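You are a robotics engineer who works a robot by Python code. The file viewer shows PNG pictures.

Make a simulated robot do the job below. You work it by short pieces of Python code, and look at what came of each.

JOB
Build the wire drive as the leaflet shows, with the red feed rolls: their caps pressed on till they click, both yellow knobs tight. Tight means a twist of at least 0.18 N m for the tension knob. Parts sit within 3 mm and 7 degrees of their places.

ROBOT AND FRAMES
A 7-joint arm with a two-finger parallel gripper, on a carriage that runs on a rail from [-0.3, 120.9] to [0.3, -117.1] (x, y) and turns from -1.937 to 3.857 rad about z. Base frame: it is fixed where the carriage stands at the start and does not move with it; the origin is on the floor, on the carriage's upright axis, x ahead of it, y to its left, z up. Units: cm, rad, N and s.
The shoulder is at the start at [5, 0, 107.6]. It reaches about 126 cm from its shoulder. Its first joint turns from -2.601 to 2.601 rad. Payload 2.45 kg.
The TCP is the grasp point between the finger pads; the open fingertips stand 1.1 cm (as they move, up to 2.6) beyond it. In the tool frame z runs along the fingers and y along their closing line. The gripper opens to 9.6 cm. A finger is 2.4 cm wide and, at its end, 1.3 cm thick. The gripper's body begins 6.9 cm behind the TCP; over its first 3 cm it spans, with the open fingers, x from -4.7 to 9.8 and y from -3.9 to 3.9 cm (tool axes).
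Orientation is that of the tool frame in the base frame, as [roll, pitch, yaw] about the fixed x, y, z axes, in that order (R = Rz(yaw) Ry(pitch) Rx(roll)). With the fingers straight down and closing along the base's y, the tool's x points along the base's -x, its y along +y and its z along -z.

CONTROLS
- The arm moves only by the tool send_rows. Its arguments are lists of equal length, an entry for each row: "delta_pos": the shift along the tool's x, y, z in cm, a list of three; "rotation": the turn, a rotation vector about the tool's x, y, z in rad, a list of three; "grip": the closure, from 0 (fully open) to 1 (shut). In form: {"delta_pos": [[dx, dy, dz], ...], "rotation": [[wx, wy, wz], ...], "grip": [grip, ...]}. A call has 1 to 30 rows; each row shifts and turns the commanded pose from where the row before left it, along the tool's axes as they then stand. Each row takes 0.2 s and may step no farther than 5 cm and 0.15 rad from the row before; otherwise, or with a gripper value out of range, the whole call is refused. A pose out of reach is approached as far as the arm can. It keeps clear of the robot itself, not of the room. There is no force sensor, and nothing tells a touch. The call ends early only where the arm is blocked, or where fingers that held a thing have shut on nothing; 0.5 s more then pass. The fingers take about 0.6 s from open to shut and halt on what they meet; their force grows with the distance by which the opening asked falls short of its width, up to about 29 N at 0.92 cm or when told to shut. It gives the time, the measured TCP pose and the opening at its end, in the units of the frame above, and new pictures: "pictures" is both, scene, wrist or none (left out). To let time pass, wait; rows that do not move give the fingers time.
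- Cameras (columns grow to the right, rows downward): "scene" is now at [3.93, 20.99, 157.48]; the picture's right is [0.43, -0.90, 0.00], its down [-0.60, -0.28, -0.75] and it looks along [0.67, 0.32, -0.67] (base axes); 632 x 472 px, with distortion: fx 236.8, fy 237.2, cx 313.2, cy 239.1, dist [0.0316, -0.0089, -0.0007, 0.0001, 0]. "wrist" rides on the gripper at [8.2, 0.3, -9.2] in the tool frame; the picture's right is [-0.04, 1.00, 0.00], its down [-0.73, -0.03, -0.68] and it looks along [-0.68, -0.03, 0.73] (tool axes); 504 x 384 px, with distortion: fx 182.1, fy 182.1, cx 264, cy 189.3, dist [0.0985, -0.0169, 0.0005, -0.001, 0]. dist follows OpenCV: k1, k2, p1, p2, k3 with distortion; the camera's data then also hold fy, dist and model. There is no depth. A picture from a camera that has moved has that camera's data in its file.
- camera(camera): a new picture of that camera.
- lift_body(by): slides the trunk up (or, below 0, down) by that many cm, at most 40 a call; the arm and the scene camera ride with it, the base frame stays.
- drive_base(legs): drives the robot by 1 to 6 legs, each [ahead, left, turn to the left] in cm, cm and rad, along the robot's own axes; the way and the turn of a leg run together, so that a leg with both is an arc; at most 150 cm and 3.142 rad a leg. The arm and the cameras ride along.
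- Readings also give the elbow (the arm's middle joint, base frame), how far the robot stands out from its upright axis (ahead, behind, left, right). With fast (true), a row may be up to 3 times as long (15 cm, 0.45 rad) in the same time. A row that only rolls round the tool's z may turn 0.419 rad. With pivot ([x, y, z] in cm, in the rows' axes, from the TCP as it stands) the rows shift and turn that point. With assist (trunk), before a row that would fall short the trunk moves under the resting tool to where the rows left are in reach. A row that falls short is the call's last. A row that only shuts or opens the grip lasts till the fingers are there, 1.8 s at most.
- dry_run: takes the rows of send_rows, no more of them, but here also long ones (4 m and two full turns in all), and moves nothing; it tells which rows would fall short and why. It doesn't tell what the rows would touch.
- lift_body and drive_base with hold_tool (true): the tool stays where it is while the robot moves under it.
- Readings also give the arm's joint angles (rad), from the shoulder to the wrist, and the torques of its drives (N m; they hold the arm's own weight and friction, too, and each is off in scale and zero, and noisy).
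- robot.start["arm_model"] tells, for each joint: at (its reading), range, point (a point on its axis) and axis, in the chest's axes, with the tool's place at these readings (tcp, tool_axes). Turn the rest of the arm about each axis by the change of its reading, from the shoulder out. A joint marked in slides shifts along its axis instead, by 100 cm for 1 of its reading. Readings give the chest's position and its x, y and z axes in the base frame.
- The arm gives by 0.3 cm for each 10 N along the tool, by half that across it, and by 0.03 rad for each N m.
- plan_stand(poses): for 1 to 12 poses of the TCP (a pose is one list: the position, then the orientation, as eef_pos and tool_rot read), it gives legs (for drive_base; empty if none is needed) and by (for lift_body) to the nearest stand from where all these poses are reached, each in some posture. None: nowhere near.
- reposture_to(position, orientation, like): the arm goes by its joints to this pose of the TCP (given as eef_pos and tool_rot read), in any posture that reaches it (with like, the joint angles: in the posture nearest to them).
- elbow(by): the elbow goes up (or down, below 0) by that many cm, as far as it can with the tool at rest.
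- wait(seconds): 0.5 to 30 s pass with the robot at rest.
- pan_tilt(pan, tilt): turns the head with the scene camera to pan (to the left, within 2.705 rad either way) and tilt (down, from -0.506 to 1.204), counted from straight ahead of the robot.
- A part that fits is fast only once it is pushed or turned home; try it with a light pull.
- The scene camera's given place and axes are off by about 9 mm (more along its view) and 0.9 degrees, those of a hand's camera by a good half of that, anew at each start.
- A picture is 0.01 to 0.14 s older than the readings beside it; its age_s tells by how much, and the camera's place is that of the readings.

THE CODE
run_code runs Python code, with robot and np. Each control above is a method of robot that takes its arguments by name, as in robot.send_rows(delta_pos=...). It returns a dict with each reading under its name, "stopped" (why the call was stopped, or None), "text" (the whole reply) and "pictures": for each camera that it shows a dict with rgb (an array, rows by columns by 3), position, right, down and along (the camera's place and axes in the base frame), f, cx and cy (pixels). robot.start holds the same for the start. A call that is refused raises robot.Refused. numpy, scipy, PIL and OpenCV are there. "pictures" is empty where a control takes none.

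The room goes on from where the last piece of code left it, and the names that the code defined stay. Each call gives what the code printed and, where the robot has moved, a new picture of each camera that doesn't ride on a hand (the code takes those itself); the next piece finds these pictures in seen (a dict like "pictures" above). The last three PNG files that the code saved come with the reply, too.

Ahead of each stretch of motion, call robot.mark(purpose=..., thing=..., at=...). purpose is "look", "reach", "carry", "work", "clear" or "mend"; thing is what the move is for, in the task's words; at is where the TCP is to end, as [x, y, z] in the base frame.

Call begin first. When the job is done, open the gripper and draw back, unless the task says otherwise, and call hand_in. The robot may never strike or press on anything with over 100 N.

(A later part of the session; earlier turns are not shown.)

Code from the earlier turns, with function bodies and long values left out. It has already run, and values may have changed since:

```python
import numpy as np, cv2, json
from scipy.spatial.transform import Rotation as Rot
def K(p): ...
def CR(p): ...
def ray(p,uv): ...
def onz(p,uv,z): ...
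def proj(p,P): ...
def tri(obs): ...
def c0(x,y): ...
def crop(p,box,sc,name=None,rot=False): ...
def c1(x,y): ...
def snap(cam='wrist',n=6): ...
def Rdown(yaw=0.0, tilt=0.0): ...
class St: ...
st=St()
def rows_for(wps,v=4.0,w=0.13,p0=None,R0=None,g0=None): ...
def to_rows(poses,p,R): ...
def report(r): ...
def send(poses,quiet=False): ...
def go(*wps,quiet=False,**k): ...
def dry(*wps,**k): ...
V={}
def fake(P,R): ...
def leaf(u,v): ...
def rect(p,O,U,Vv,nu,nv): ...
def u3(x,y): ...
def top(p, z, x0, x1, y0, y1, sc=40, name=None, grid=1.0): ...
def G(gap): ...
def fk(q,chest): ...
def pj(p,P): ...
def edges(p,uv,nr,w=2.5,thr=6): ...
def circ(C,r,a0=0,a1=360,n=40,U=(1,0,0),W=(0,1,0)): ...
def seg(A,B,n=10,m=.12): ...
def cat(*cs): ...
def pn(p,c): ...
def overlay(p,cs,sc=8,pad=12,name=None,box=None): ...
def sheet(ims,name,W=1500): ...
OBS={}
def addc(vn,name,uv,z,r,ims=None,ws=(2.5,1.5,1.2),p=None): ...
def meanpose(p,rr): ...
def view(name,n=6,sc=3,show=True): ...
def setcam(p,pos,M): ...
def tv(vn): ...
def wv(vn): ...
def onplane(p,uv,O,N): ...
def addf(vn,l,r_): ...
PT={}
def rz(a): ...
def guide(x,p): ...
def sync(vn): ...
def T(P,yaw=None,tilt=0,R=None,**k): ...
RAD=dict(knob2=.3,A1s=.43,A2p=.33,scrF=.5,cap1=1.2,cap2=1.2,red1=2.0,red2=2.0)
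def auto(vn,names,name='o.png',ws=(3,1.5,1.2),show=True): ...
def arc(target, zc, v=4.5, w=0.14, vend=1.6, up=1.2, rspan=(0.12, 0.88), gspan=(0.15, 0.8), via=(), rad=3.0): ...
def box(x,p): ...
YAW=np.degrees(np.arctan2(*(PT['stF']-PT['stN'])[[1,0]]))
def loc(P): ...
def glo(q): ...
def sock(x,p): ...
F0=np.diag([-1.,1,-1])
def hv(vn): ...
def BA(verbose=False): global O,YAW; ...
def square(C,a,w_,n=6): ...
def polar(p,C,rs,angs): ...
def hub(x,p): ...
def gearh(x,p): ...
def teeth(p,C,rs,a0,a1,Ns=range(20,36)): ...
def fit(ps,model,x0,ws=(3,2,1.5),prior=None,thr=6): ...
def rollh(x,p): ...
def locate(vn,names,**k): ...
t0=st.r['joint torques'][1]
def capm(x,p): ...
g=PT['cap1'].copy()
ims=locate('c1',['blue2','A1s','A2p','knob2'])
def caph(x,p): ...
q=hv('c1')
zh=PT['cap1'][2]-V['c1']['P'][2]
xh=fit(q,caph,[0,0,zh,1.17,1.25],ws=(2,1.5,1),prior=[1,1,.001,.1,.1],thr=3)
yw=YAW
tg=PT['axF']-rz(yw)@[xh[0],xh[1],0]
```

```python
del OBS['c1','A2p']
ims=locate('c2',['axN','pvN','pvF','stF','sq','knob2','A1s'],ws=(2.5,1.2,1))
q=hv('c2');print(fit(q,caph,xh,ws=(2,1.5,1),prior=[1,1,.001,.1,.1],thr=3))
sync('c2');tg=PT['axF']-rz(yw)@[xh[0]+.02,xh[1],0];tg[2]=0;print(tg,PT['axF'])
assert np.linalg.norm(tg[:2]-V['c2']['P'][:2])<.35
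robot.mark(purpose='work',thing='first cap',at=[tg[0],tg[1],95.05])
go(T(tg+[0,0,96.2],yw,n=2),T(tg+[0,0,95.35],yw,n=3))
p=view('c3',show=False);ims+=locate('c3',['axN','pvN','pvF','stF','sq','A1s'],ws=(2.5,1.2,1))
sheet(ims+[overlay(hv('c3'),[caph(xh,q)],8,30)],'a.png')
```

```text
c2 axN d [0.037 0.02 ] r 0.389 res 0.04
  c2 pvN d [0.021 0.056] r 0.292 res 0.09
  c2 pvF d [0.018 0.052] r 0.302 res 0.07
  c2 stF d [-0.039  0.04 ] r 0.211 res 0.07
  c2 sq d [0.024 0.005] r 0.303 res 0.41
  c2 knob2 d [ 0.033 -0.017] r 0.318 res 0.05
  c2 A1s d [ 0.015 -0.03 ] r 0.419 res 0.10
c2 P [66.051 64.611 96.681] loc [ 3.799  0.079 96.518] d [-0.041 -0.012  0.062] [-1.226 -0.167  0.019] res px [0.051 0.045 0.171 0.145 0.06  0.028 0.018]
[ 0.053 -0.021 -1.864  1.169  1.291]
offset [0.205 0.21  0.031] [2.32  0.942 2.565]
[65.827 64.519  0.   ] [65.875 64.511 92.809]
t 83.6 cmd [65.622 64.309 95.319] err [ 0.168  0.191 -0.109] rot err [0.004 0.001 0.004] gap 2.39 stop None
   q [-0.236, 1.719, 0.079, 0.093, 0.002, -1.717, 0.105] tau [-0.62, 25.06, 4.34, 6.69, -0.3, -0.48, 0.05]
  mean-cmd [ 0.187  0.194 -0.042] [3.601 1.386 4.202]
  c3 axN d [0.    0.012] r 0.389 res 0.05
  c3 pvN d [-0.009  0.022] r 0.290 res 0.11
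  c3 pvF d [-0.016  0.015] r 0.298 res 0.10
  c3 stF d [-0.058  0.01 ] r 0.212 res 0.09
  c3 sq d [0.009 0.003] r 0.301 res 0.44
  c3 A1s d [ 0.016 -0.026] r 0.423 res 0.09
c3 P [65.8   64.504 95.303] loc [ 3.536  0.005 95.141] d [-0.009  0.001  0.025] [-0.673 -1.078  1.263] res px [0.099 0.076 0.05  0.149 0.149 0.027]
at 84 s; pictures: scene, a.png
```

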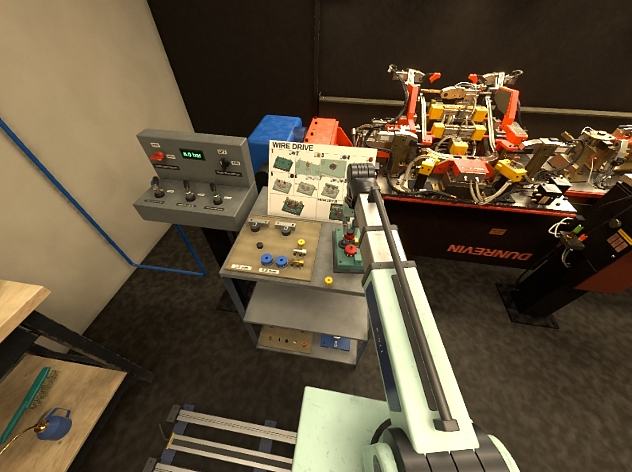

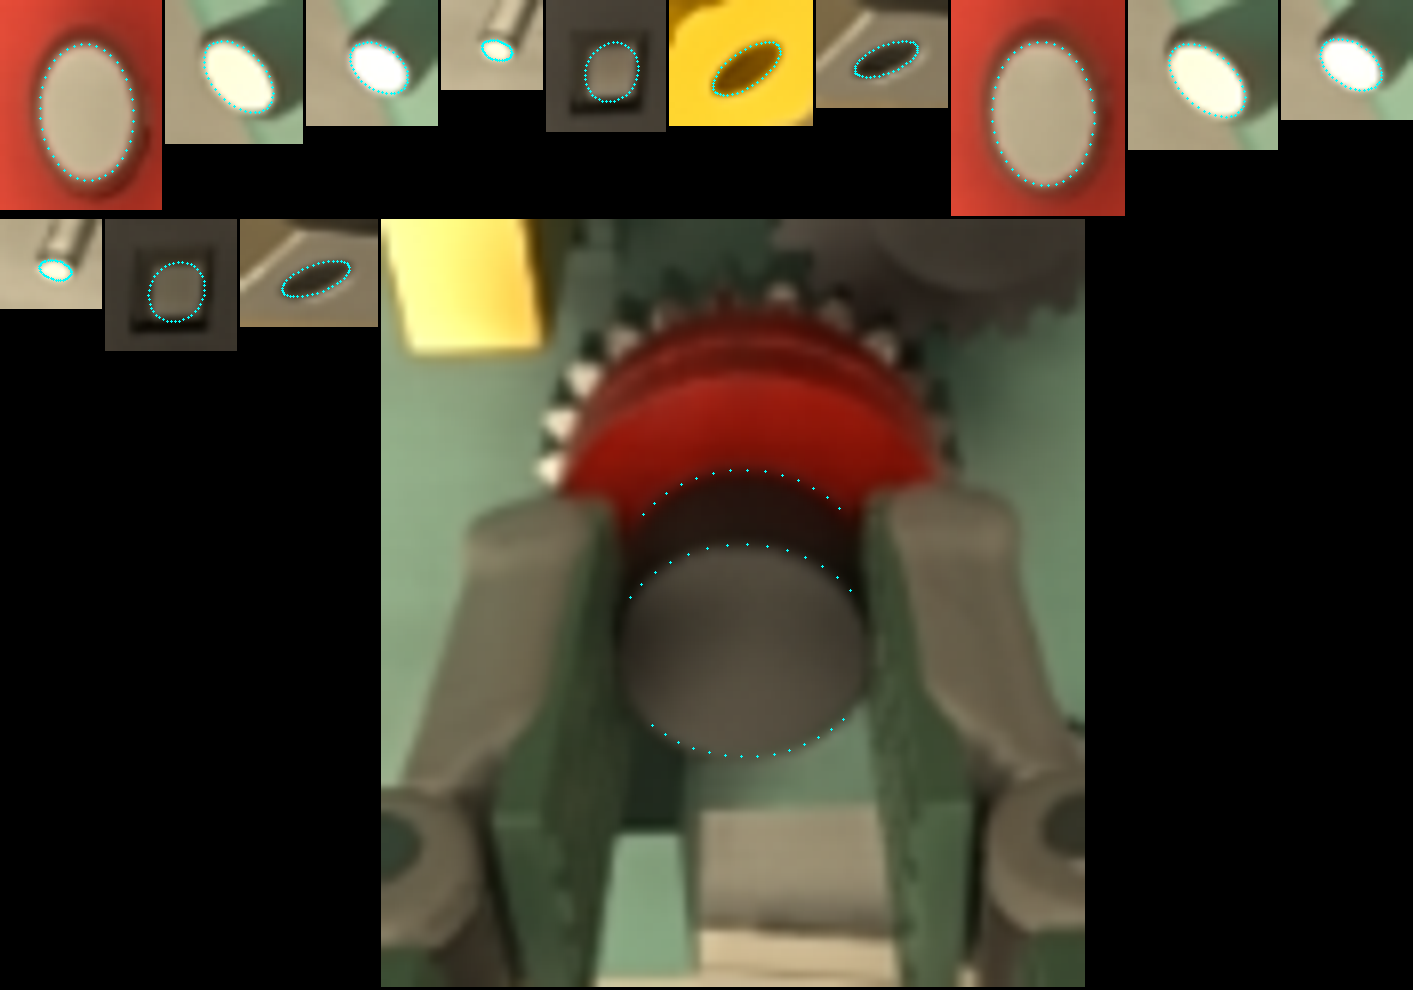

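```python
A=st.p.copy()
robot.mark(purpose='work',thing='first cap',at=[tg[0],tg[1],95.02])
go(dict(p=A+[.03,0,-1.05],n=4),dict(n=1))
p=view('c4',show=False);ims=locate('c4',['axN','pvN','pvF','stF','sq','A1s'],ws=(2.5,1.2,1))
q=hv('c4');print(fit(q,caph,xh,ws=(2,1.5,1),prior=[.001,1,1,.1,.1],thr=3))
sheet([overlay(q,[caph(xh,q)],8,30)],'a.png')
```

```text
t 84.7 cmd [65.652 64.309 94.269] err [0.088 0.231 0.741] rot err [ 0.005 -0.003  0.008] gap 2.39 stop None
   q [-0.236, 1.712, 0.079, 0.093, 0.003, -1.71, 0.103] tau [0.72, 9.83, 0.53, -0.72, -0.85, -1.09, 0.03]
  mean-cmd [0.18  0.228 0.7  ] [ 5.66  -0.6    6.634]
  c4 axN d [-0.01   0.017] r 0.386 res 0.07
  c4 pvN d [-0.021  0.051] r 0.293 res 0.07
  c4 pvF d [-0.032  0.054] r 0.300 res 0.14
  c4 stF d [-0.104  0.046] r 0.208 res 0.06
  c4 sq d [-0.021  0.017] r 0.302 res 0.37
  c4 A1s d [-0.027  0.026] r 0.418 res 0.12
c4 P [65.835 64.522 95.016] loc [ 3.573  0.018 94.853] d [ 0.004 -0.015  0.046] [-2.213 -1.563 -0.434] res px [0.026 0.031 0.105 0.24  0.043 0.018]
[ 0.027 -0.017 -1.824  1.171  1.271]
at 85 s; pictures: scene, a.png
```

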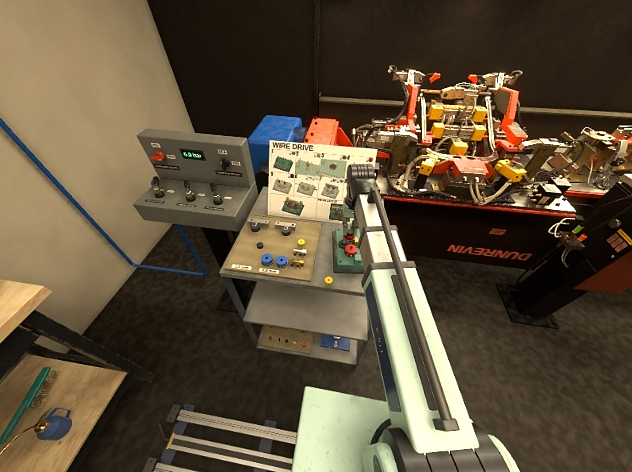

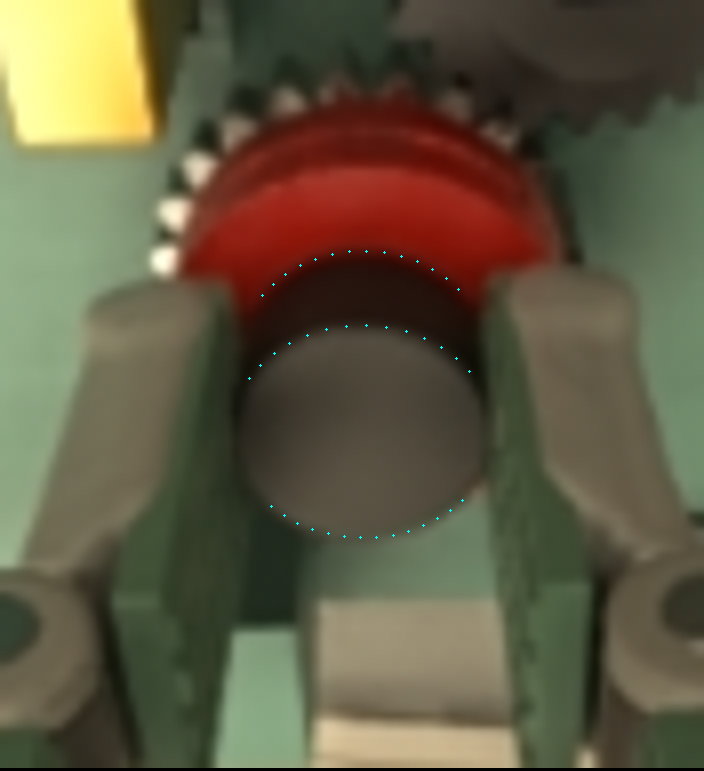

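```python
robot.mark(purpose='work',thing='first cap',at=[tg[0],tg[1],95.1])
go(dict(p=A+[.05,0,-.05],n=3),dict(n=1))
p=view('c5',show=False);ims=locate('c5',['axN','pvN','pvF','stF','sq','A1s'],ws=(2.5,1.2,1))
q=hv('c5');print(fit(q,caph,xh,ws=(2,1.5,1),prior=[.001,1,1,.1,.1],thr=3))
```

```text
t 85.6 cmd [65.672 64.309 95.269] err [ 0.068  0.231 -0.259] rot err [ 0.005 -0.001  0.008] gap 2.39 stop None
   q [-0.236, 1.716, 0.079, 0.093, 0.003, -1.712, 0.103] tau [0.57, 27.32, 2.93, 3.99, -0.97, -0.99, 0.08]
  mean-cmd [ 0.164  0.23  -0.227] [ 5.837 -0.086  6.732]
  c5 axN d [-0.005  0.021] r 0.388 res 0.04
  c5 pvN d [0.004 0.01 ] r 0.293 res 0.07
  c5 pvF d [0.017 0.005] r 0.302 res 0.07
  c5 stF d [0.003 0.001] r 0.209 res 0.05
  c5 sq d [0.003 0.032] r 0.303 res 0.39
  c5 A1s d [0.021 0.097] r 0.417 res 0.08
c5 P [65.841 64.518 95.013] loc [ 3.578  0.014 94.851] d [ 0.005 -0.021 -0.029] [-0.866 -0.735 -0.159] res px [0.032 0.068 0.12  0.225 0.036 0.023]
[ 0.027 -0.016 -1.819  1.171  1.277]
at 86 s; pictures: scene
```

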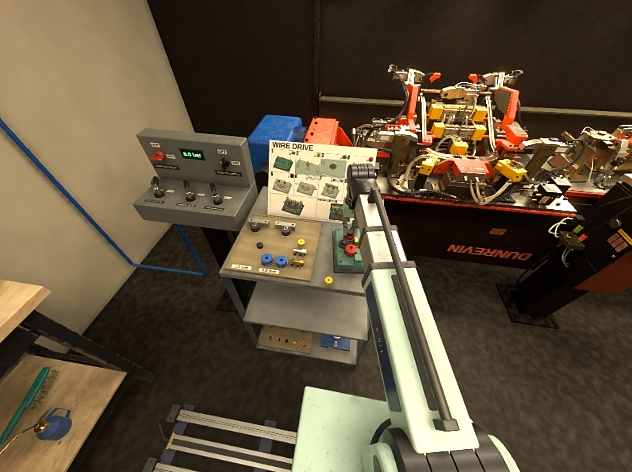

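```python
go(dict(p=st.p+[.05,0,.15]),dict(n=1))
p=view('c6',show=False);ims=locate('c6',['axN','pvN','pvF','stF','sq','A1s'],ws=(2.5,1.2,1))
q=hv('c6');print(fit(q,caph,xh,ws=(2,1.5,1),prior=[.001,1,1,.1,.1],thr=3))
```

```text
t 86.1 cmd [65.722 64.309 95.419] err [ 0.028  0.231 -0.409] rot err [0.006 0.002 0.006] gap 2.39 stop None
   q [-0.236, 1.714, 0.079, 0.093, 0.003, -1.714, 0.103] tau [0.74, 31.8, 5.51, 8.88, -0.94, -0.5, 0.05]
  mean-cmd [ 0.062  0.227 -0.423] [4.997 2.615 5.966]
  c6 axN d [-0.068  0.023] r 0.387 res 0.07
  c6 pvN d [-0.072  0.026] r 0.294 res 0.07
  c6 pvF d [-0.073  0.028] r 0.303 res 0.11
  c6 stF d [-0.122  0.016] r 0.211 res 0.07
  c6 sq d [-0.068  0.023] r 0.302 res 0.43
  c6 A1s d [-0.066  0.005] r 0.421 res 0.13
c6 P [65.846 64.52  95.01 ] loc [ 3.583  0.015 94.848] d [ 0.062 -0.016  0.014] [-0.622 -1.844  0.661] res px [0.041 0.051 0.099 0.269 0.052 0.015]
[ 0.027 -0.016 -1.821  1.171  1.274]
at 86 s; pictures: scene
```

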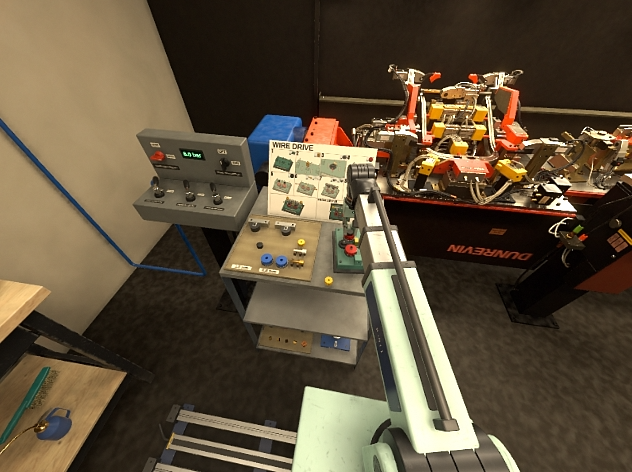

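```python
robot.mark(purpose='clear',thing='first cap',at=[65.85,64.5,98])
go(dict(g=G(3.6)),quiet=True)
sync('c3');st.dp=np.array([.15,.15,-.05]);g=PT['cap2'].copy();print(g)
robot.mark(purpose='reach',thing='second cap',at=[g[0],g[1],89.8])
send(arc(T([g[0],g[1],92.6],7),98.5,v=4.5))
p=view('e0');ims=locate('e0',['cap1','cap2','A1s','blue2','knob2']);sheet(ims,'a.png')
```

```text
offset [ 0.179  0.195 -0.016] [2.925 0.312 5.466]
[58.601 97.519 87.882]
t 89.7 cmd [58.451 97.369 92.65 ] err [-0.151  0.141  0.05 ] rot err [0.004 0.001 0.003] gap 3.55 stop None
   q [-0.728, 1.665, 0.122, 0.134, 0.002, -1.665, 0.609] tau [0.17, 29.46, 3.02, 5.16, 0.01, -0.15, 0.04]
  mean-cmd [-0.168  0.05   0.073] [3.746 2.257 2.188]
  e0 cap1 d [-0.149  0.521] r 1.200 res 0.61
  e0 cap2 d [ 0.    -0.078] r 1.181 res 0.15
  e0 A1s d [-0.019 -0.082] r 0.415 res 0.07
  e0 blue2 d [ 0.002 -0.087] r 1.998 res 0.09
  e0 knob2 d [-0.015 -0.071] r 0.303 res 0.04
e0 P [58.281 97.502 92.729] loc [ 0.299 33.694 92.567] d [-0.001  0.082  0.006] [-0.144 -0.611  0.204] res px [7.25  0.064 0.076 0.148 0.022]
at 90 s; pictures: scene, e0.png, a.png
```

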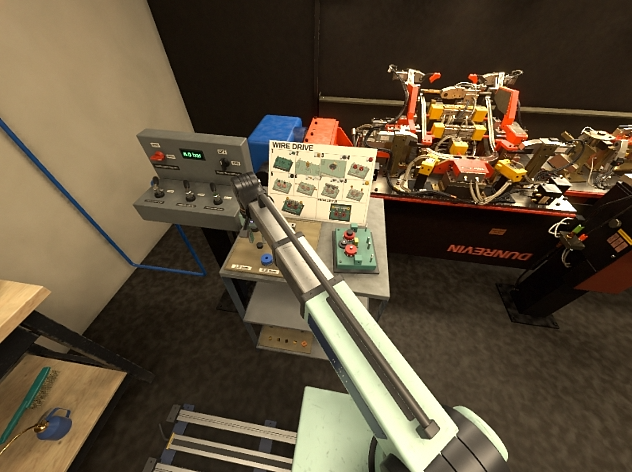

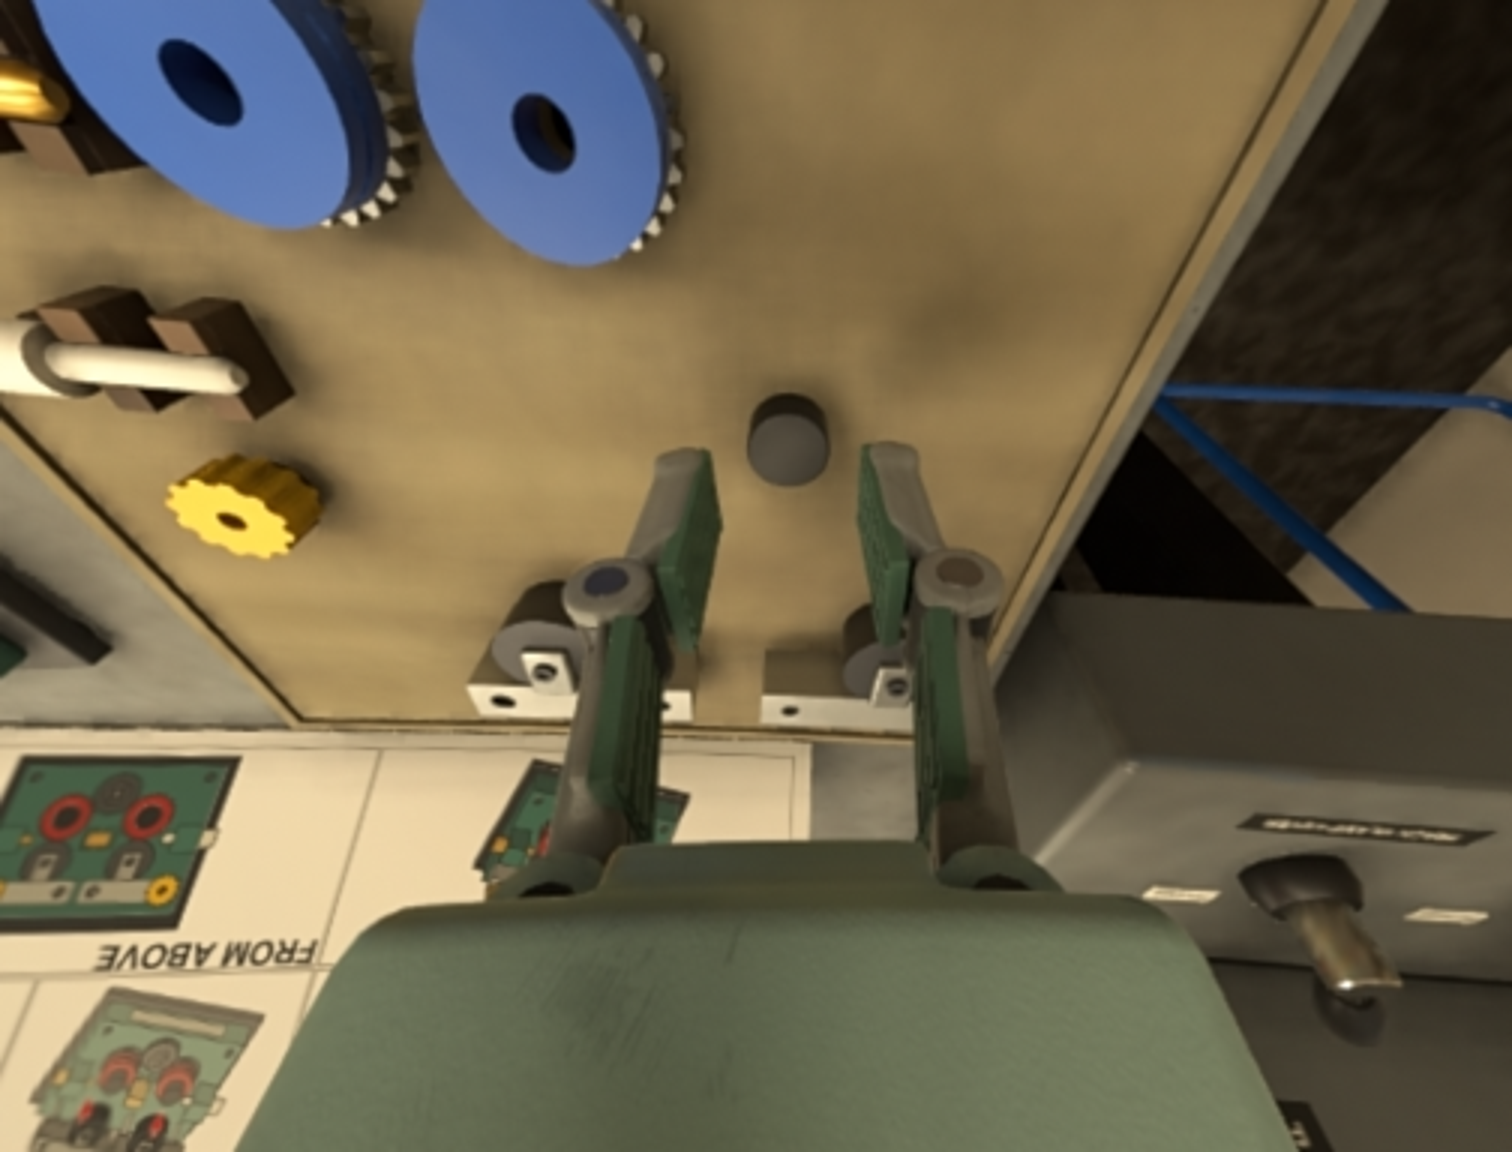

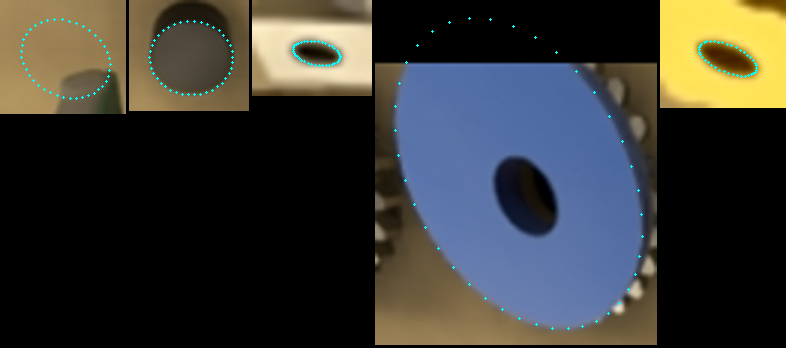

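```python
del OBS['e0','cap1']
ims=locate('e0',['cap2','A1s','A2p','blue2','knob2'])
def fold(vn):
    p=V[vn];assert np.allclose(p['cp'],st.p)
    st.p=p.get('P',p['P0']).copy();st.R=p.get('R',p['R0']);st.dp=np.zeros(3);st.dR=Rot.identity();p['cp']=st.p.copy();p['cR']=st.R
fold('e0')
robot.mark(purpose='reach',thing='second cap',at=[g[0],g[1],89.8])
go(T([g[0],g[1],91.3],7,n=2),T([g[0],g[1],89.78],7,n=2))
go(dict(g=1.0))
p=view('e1',show=False);ims=locate('e1',['blue2','A1s','A2p','knob2'])
q=hv('e1');zh=PT['cap2'][2]-V['e1']['P'][2];xh=fit(q,caph,[0,0,zh,1.17,1.25],ws=(2,1.5,1),prior=[1,1,.001,.1,.1],thr=3);print(xh,fit.res)
sheet(ims+[overlay(q,[caph(xh,q)],6,30)],'a.png')
assert 2.2<st.r['finger_gap']<2.5
yw=YAW;tg=PT['axN']-rz(yw)@[xh[0],xh[1],0]
robot.mark(purpose='carry',thing='second cap',at=[tg[0],tg[1],96.6])
send(arc(T([tg[0],tg[1],96.6],yw),98.5,v=3,vend=1.0,rad=2.5))
p=view('e2')
```

```text
e0 cap2 d [0.005 0.003] r 1.181 res 0.14
  e0 A1s d [ 0.005 -0.009] r 0.416 res 0.07
  e0 A2p d [ 0.011 -0.01 ] r 0.323 res 0.07
  e0 blue2 d [ 0.004 -0.007] r 1.998 res 0.09
  e0 knob2 d [-0.002  0.   ] r 0.303 res 0.04
e0 P [58.278 97.508 92.723] loc [ 0.296 33.701 92.561] d [-0.005  0.089 -0.   ] [-0.671 -0.632  0.297] res px [0.085 0.028 0.042 0.04  0.023]
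t 91.0 cmd [58.601 97.519 89.78 ] err [ 0.159  0.001 -0.03 ] rot err [ 0.001  0.001 -0.003] gap 3.55 stop None
   q [-0.724, 1.623, 0.124, 0.136, 0.002, -1.623, 0.604] tau [-0.58, 29.85, 1.76, 3.52, -0.13, -0.1, 0.08]
t 91.5 cmd [58.601 97.519 89.78 ] err [ 0.149  0.001 -0.02 ] rot err [ 0.001  0.001 -0.003] gap 2.39 stop None
   q [-0.724, 1.623, 0.124, 0.136, 0.002, -1.623, 0.604] tau [-0.2, 30.62, 2.21, 3.98, -0.07, -0.23, 0.03]
  mean-cmd [ 0.205  0.002 -0.041] [ 1.085  2.151 -3.296]
  e1 blue2 d [-0.025 -0.056] r 2.000 res 0.06
  e1 A1s d [ 0.021 -0.077] r 0.423 res 0.07
  e1 A2p d [-0.002 -0.045] r 0.327 res 0.09
  e1 knob2 d [-0.019 -0.08 ] r 0.311 res 0.07
e1 P [58.832 97.57  89.72 ] loc [ 0.853 33.691 89.558] d [ 0.026  0.049 -0.019] [ 0.274 -0.209  0.508] res px [0.037 0.073 0.082 0.102]
[-0.226 -0.012 -1.838  1.168  1.264] 0.06483824405992121
t 95.3 cmd [58.935 63.624 96.6  ] err [ 0.335 -0.144 -0.02 ] rot err [-0.006  0.001 -0.001] gap 2.39 stop None
   q [-0.246, 1.758, 0.049, 0.061, -0.003, -1.759, 0.117] tau [-0.7, 22.57, 5.84, 9.21, -0.18, -0.14, 0.07]
  mean-cmd [ 0.367 -0.162 -0.   ] [-5.249  2.008 -1.142]
at 95 s; pictures: scene, a.png, e2.png
```

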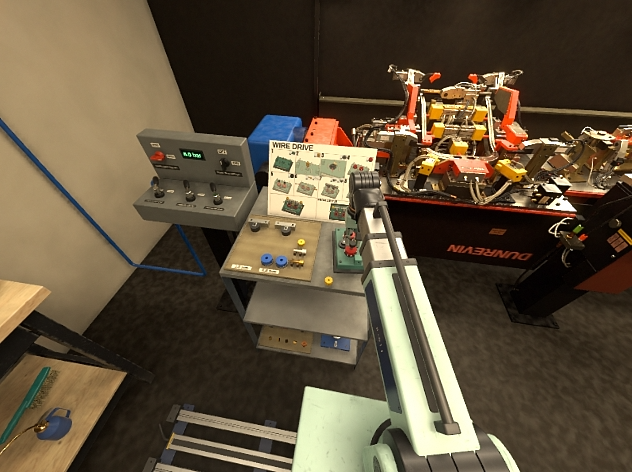

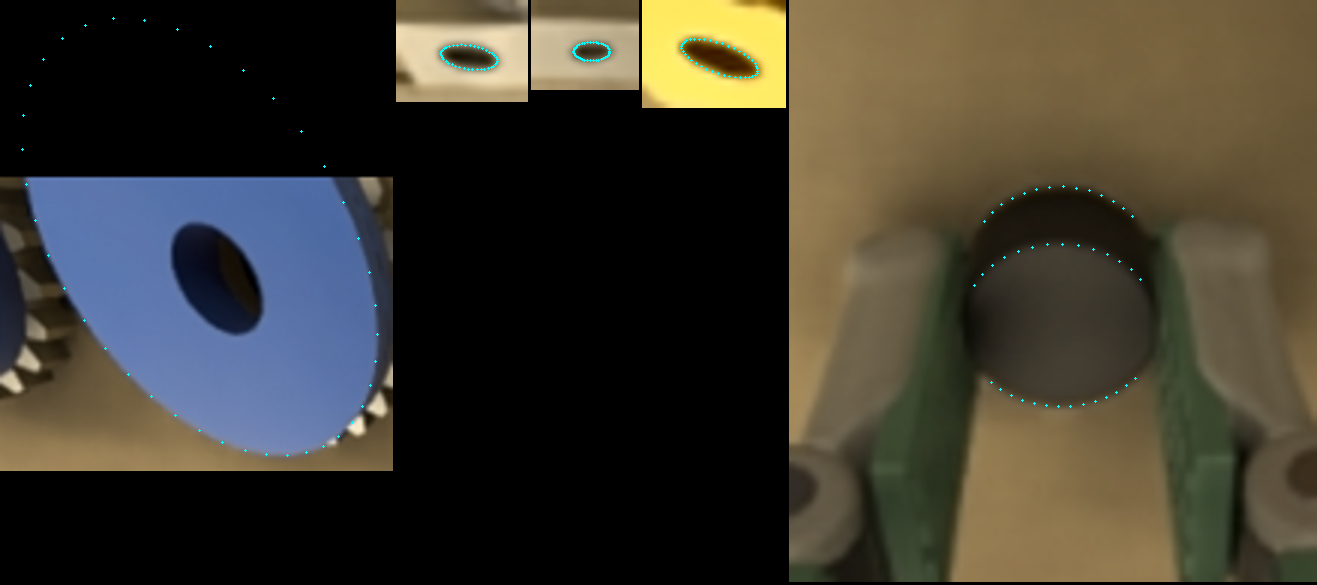

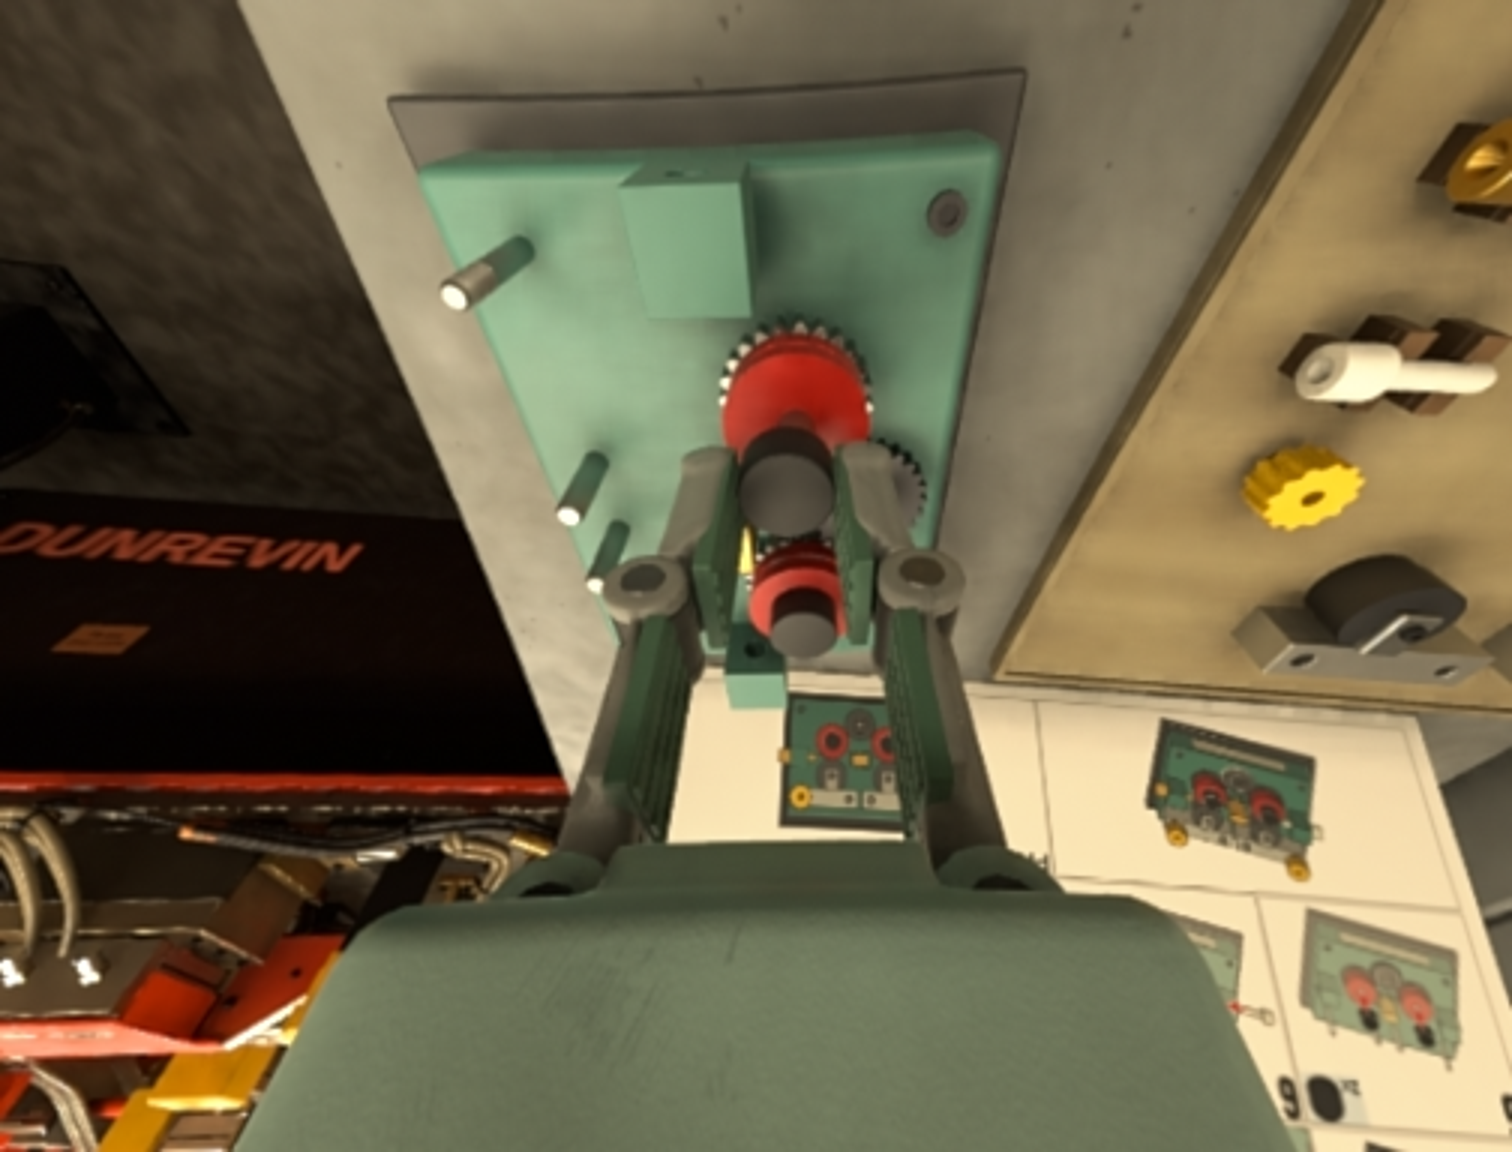

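```python
ims=locate('e2',['pvN','stN','knob2','A1s','A1p'],ws=(2.5,1.2,1))
RAD['scrN']=.48
for v,uv in(('b0',(985,105)),('q2',(847,26)),('s2',(926,233)),('e2',(947,212))): addc(v,'scrN',u3(*uv),PT['scrF'][2],.48,ims,p=wv(v),ws=(1.5,1,1))
PT['scrN'],e=tri([(wv(v),OBS[v,'scrN']) for v in('b0','q2','s2','e2')]);print(PT['scrN'],e)
q=hv('e2');print(fit(q,caph,xh,ws=(2,1.5,1),prior=[1,1,.001,.1,.1],thr=3))
fold('e2');tg=PT['axN']-rz(yw)@[xh[0]+.01,xh[1],0];tg[2]=0;print(tg)
assert np.linalg.norm(tg[:2]-V['e2']['P'][:2])<.5
robot.mark(purpose='work',thing='second cap',at=[tg[0],tg[1],95.0])
go(T(tg+[0,0,96.12],yw,n=2))
p=view('e3',show=False);ims+=locate('e3',['pvN','stN','scrN','knob2','A1s'],ws=(2.5,1.2,1));fold('e3')
err=(tg-st.p)[:2];print('err',err)
if np.linalg.norm(err)<.2:
    c=np.r_[st.p[:2]+err*.8,0]
    go(T(c+[0,0,96.0],yw),T(c+[0,0,95.3],yw,n=2))
    p=view('e4',show=False);ims+=locate('e4',['pvN','stN','scrN','knob2','A1s'],ws=(2.5,1.2,1))
    ims+=[overlay(hv('e4'),[caph(xh,q)],8,30)]
sheet(ims,'a.png')
```

```text
e2 pvN d [0.023 0.01 ] r 0.309 res 0.09
  e2 stN d [0.023 0.003] r 0.212 res 0.08
  e2 knob2 d [ 0.017 -0.006] r 0.305 res 0.08
  e2 A1s d [-0.014 -0.047] r 0.415 res 0.12
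  e2 A1p d [-0.008 -0.074] r 0.324 res 0.11
e2 P [59.28  63.442 96.588] loc [-3.067 -0.215 96.426] d [-0.023 -0.02  -0.012] [ 1.223 -1.498  0.736] res px [0.047 0.033 0.023 0.036 0.045]
b0 scrN [54.071 66.773  0.479] res 0.20 n 40
q2 scrN [54.053 66.766  0.475] res 0.20 n 22
s2 scrN [54.068 66.783  0.477] res 0.18 n 40
e2 scrN [54.075 66.763  0.475] res 0.19 n 40
[54.06  66.76  89.842] [array([ 0. , -0.1]), array([-0.1,  0.2]), array([-0.1,  0. ]), array([ 0.2, -0.1])]
[-0.219 -0.008 -1.838  1.173  1.277]
[58.925 63.622  0.   ]
t 96.1 cmd [58.925 63.622 96.12 ] err [-0.175 -0.002  0.22 ] rot err [-0.006 -0.001 -0.001] gap 2.39 stop None
   q [-0.253, 1.752, 0.047, 0.058, -0.003, -1.754, 0.124] tau [-0.46, 22.13, 5.62, 8.99, -0.17, -0.12, 0.13]
  mean-cmd [-0.098  0.077  0.146] [-5.178  1.064 -0.903]
  e3 pvN d [-0.028  0.033] r 0.304 res 0.10
  e3 stN d [-0.057  0.02 ] r 0.210 res 0.09
  e3 scrN d [-0.07  0.04] r 0.479 res 0.26
  e3 knob2 d [-0.052  0.06 ] r 0.304 res 0.06
  e3 A1s d [-0.076  0.063] r 0.412 res 0.12
e3 P [58.902 63.654 96.236] loc [-3.414  0.044 96.073] d [ 0.075 -0.046 -0.03 ] [ 1.046  0.849 -0.473] res px [0.141 0.048 0.062 0.143 0.078]
err [ 0.023 -0.031]
t 97.0 cmd [58.921 63.629 95.3  ] err [ 0.059  0.101 -0.13 ] rot err [ 0.006 -0.009 -0.001] gap 2.39 stop None
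   q [-0.25, 1.735, 0.045, 0.056, 0.002, -1.726, 0.122] tau [-1.54, 21.17, 4.65, 7.49, 0.45, -0.37, 0.12]
  mean-cmd [-0.023  0.035 -0.092] [ 4.616 -7.443 -1.297]
  e4 pvN d [0.012 0.02 ] r 0.304 res 0.20
  e4 stN d [0.011 0.009] r 0.207 res 0.09
  e4 scrN d [0.018 0.004] r 0.477 res 0.21
  e4 knob2 d [ 0.016 -0.001] r 0.310 res 0.06
  e4 A1s d [0.013 0.002] r 0.417 res 0.12
e4 P [58.882 63.657 95.215] loc [-3.433  0.05  95.053] d [-0.016 -0.006  0.007] [-0.002  0.399  0.009] res px [0.138 0.071 0.035 0.017 0.012]
at 97 s; pictures: scene, a.png
```

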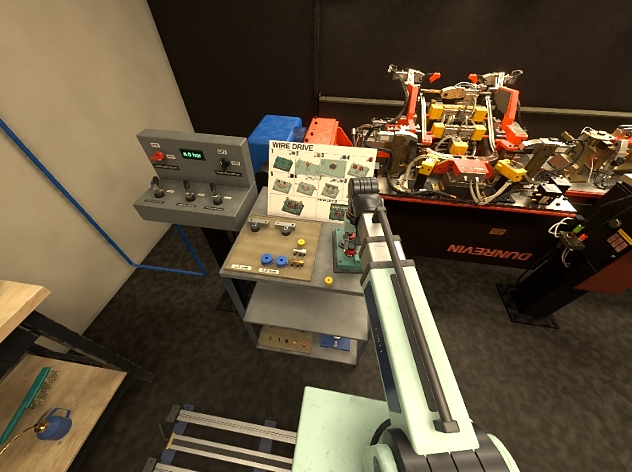

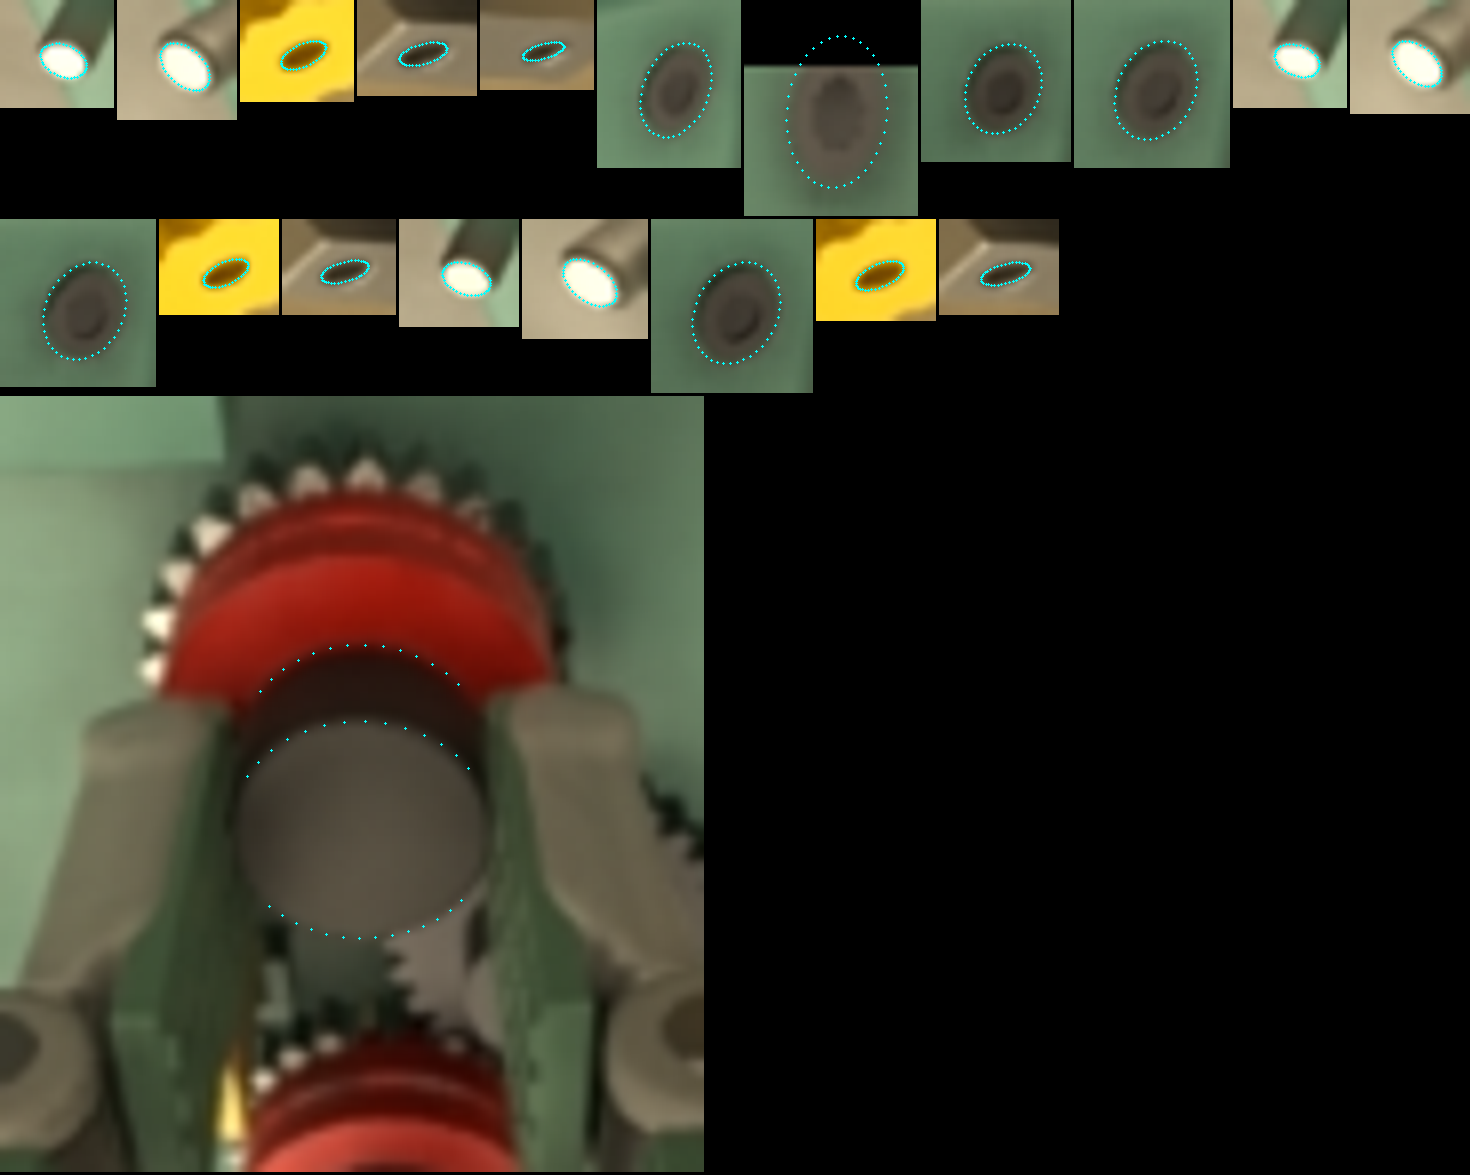

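```python
A=st.p.copy()
robot.mark(purpose='work',thing='second cap',at=[tg[0],tg[1],95.0])
go(dict(p=A+[0,0,-1.05],n=4),dict(n=1))
p=view('e5',show=False);ims=locate('e5',['pvN','stN','scrN','knob2','A1s'],ws=(2.5,1.2,1))
q=hv('e5');print(fit(q,caph,xh,ws=(2,1.5,1),prior=[.001,1,1,.1,.1],thr=3))
go(dict(p=A+[0,0,.12],n=3),dict(n=1))
p=view('e6',show=False);ims=locate('e6',['pvN','stN','scrN','knob2','A1s'],ws=(2.5,1.2,1))
q=hv('e6');print(fit(q,caph,xh,ws=(2,1.5,1),prior=[.001,1,1,.1,.1],thr=3))
sheet([overlay(q,[caph(xh,q)],6,30)],'a.png')
```

```text
t 98.2 cmd [58.921 63.629 94.25 ] err [-0.021 -0.049  0.51 ] rot err [ 0.002 -0.011 -0.001] gap 2.36 stop None
   q [-0.251, 1.728, 0.045, 0.056, -0.002, -1.719, 0.122] tau [-2.91, 7.39, 2.64, 3.55, 1.66, -0.07, 0.19]
  mean-cmd [-0.059 -0.039  0.562] [ 0.377 -9.113 -0.488]
  e5 pvN d [-0.071 -0.022] r 0.306 res 0.07
  e5 stN d [-0.051 -0.015] r 0.214 res 0.12
  e5 scrN d [-0.033 -0.047] r 0.478 res 0.18
  e5 knob2 d [-0.041 -0.087] r 0.305 res 0.07
  e5 A1s d [-0.069 -0.125] r 0.415 res 0.14
e5 P [58.888 63.63  94.849] loc [-3.431  0.023 94.687] d [0.026 0.041 0.038] [-0.065 -0.555  0.807] res px [0.01  0.022 0.029 0.034 0.033]
[-0.226 -0.016 -1.605  1.159  1.261]
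t 99.2 cmd [58.921 63.629 95.42 ] err [-0.121  0.121 -0.22 ] rot err [ 0.003 -0.009 -0.001] gap 2.36 stop None
   q [-0.251, 1.735, 0.045, 0.056, 0.0, -1.726, 0.124] tau [-2.35, 24.02, 5.93, 9.56, 1.15, -0.15, 0.12]
  mean-cmd [-0.137  0.012 -0.232] [ 1.954 -7.399 -1.535]
  e6 pvN d [-0.059 -0.048] r 0.307 res 0.09
  e6 stN d [-0.076 -0.058] r 0.213 res 0.10
  e6 scrN d [-0.087 -0.017] r 0.479 res 0.18
  e6 knob2 d [-0.067  0.004] r 0.301 res 0.06
  e6 A1s d [-0.058  0.005] r 0.415 res 0.15
e6 P [58.877 63.668 95.147] loc [-3.437  0.062 94.985] d [ 0.093  0.028 -0.04 ] [ 0.443 -0.54   0.368] res px [0.047 0.034 0.017 0.029 0.012]
[-0.226 -0.017 -1.568  1.163  1.267]
at 99 s; pictures: scene, a.png
```

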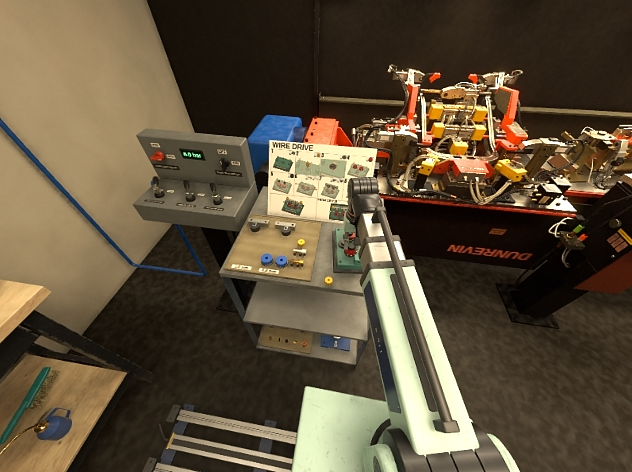

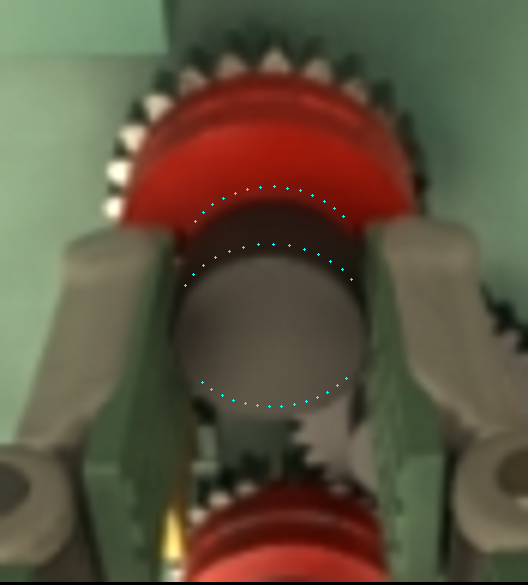

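```python
sync('e4');st.dR=Rot.from_rotvec([0,-.004,-.001])
c=PT['axN'].copy();c[2]=0
robot.mark(purpose='mend',thing='second cap',at=[c[0],c[1],95.3])
go(dict(g=G(3.0)),quiet=True)
go(T(c+[0.03,0.03,95.3],yw))
p=view('e7',show=False);ims=locate('e7',['pvN','stN','scrN','knob2','A1s'],ws=(2.5,1.2,1))
q=wv('e7')
for z in(93.25,93.55): x=fit(q,lambda x,p:cat(circ(x[:3],x[3],135,235,14),circ(x[:3],x[3],-45,55,14)),[c[0],c[1],z,1.17],ws=(2.5,1.5,1),prior=[.001,1,1,.1],thr=3);print(x,fit.res)
crop(p,(210,100,320,200),8,'a.png');
```

```text
offset [-0.038  0.029 -0.085] [ 4.614 -7.044 -1.288]
t 100.8 cmd [58.781 63.584 95.385] err [-0.091  0.096 -0.225] rot err [ 0.011 -0.003 -0.003] gap 2.95 stop None
   q [-0.248, 1.735, 0.045, 0.058, 0.01, -1.735, 0.12] tau [-1.03, 21.9, 5.18, 7.92, -0.23, -0.09, 0.05]
  mean-cmd [ 0.026  0.098 -0.198] [ 9.525 -0.934 -2.215]
  e7 pvN d [0.005 0.037] r 0.300 res 0.06
  e7 stN d [0.02  0.031] r 0.210 res 0.13
  e7 scrN d [0.02  0.018] r 0.476 res 0.18
  e7 knob2 d [0.008 0.018] r 0.311 res 0.06
  e7 A1s d [-0.002  0.008] r 0.412 res 0.13
e7 P [58.78  63.661 95.202] loc [-3.534  0.067 95.04 ] d [-0.026 -0.02   0.016] [-0.559 -0.696 -0.404] res px [0.032 0.016 0.023 0.029 0.022]
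[58.713 63.588 93.368  1.165] 0.1737818994932439
[58.713 63.588 93.368  1.165] 0.17384912247975093
at 101 s; pictures: scene, a.png
```

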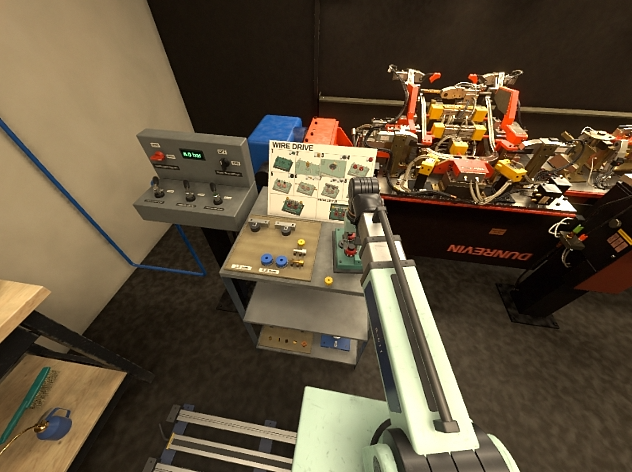

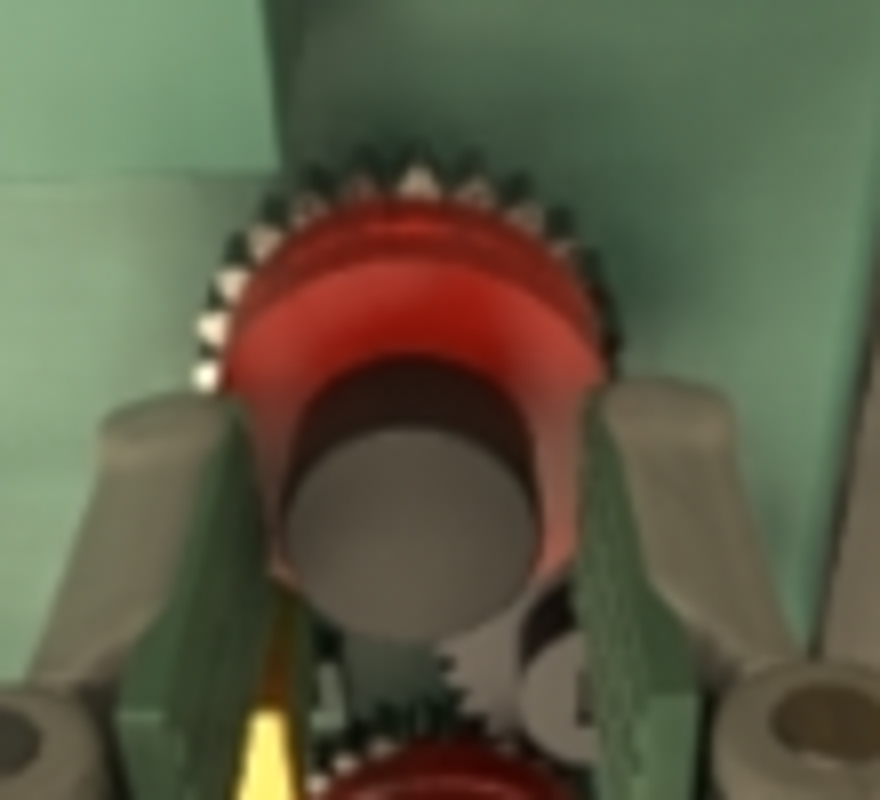

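```python
fold('e7');print((st.R*Rdown(yw).inv()).as_rotvec()*1e3)
Rt=Rot.from_rotvec([.003,0.001,0])*Rdown(yw)
robot.mark(purpose='mend',thing='second cap',at=[c[0],c[1],96.35])
go(T(c+[0.03,0.04,95.33],R=Rt),dict(g=1.0))
p=view('e8',show=False);ims=locate('e8',['pvN','stN','scrN','knob2','A1s'],ws=(2.5,1.2,1))
x0=((PT['axN']-V['e8']['P'])@rz(yw))[0]
q=hv('e8');xh=fit(q,caph,[x0,0,-2.0,1.17,1.25],ws=(2.5,1.5,1),prior=[.001,1,1,.1,.1],thr=3);print(xh)
A=st.p.copy()
go(dict(p=A+[0,0,1.05],n=3))
p=view('e9',show=False);ims=locate('e9',['pvN','stN','scrN','knob2','A1s'],ws=(2.5,1.2,1))
print('cap xy err',(V['e9']['P']+V['e9']['R'].apply(F0@(xh[:3]-[0,0,1.25]))-PT['axN']),(V['e9']['R']*Rdown(yw).inv()).as_rotvec()*1e3)
sheet([overlay(hv('e9'),[caph(xh,q)],6,30)],'a.png')
```

```text
[ 8.971  2.363 -1.598]
t 101.5 cmd [58.743 63.622 95.33 ] err [-0.123  0.028  0.02 ] rot err [-0.004 -0.004 -0.001] gap 2.36 stop None
   q [-0.251, 1.738, 0.045, 0.056, -0.002, -1.737, 0.124] tau [-0.8, 23.45, 5.89, 9.38, -0.17, -0.31, 0.07]
  mean-cmd [-0.105 -0.01  -0.02 ] [-4.556 -2.197 -1.594]
  e8 pvN d [-0.029 -0.026] r 0.307 res 0.10
  e8 stN d [-0.037 -0.032] r 0.216 res 0.14
  e8 scrN d [-0.044 -0.022] r 0.475 res 0.24
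  e8 knob2 d [-0.035 -0.039] r 0.304 res 0.05
  e8 A1s d [-0.044 -0.037] r 0.417 res 0.15
e8 P [58.681 63.631 95.299] loc [-3.636  0.05  95.137] d [ 0.044  0.019 -0.01 ] [0.962 0.295 0.327] res px [0.072 0.041 0.068 0.09  0.041]
[ 0.025 -0.014 -1.951  1.17   1.262]
t 102.5 cmd [58.743 63.622 96.38 ] err [-0.063  0.028 -0.06 ] rot err [-0.004 -0.004 -0.001] gap 2.36 stop None
   q [-0.251, 1.756, 0.047, 0.058, 0.0, -1.754, 0.124] tau [-0.47, 23.63, 6.3, 9.72, -0.13, -0.35, 0.07]
  mean-cmd [-0.032  0.027 -0.058] [-3.676 -1.935 -1.651]
  e9 pvN d [0.026 0.013] r 0.307 res 0.07
  e9 stN d [0.026 0.005] r 0.214 res 0.12
  e9 scrN d [0.029 0.006] r 0.482 res 0.20
  e9 knob2 d [ 0.028 -0.002] r 0.306 res 0.05
  e9 A1s d [ 0.025 -0.008] r 0.413 res 0.15
e9 P [58.681 63.642 96.324] loc [-3.634  0.061 96.162] d [-0.029 -0.007  0.002] [ 0.172 -0.119  0.205] res px [0.087 0.048 0.019 0.004 0.011]
cap xy err [-0.002  0.048  0.317] [-0.503 -1.057 -1.444]
at 103 s; pictures: scene, a.png
```

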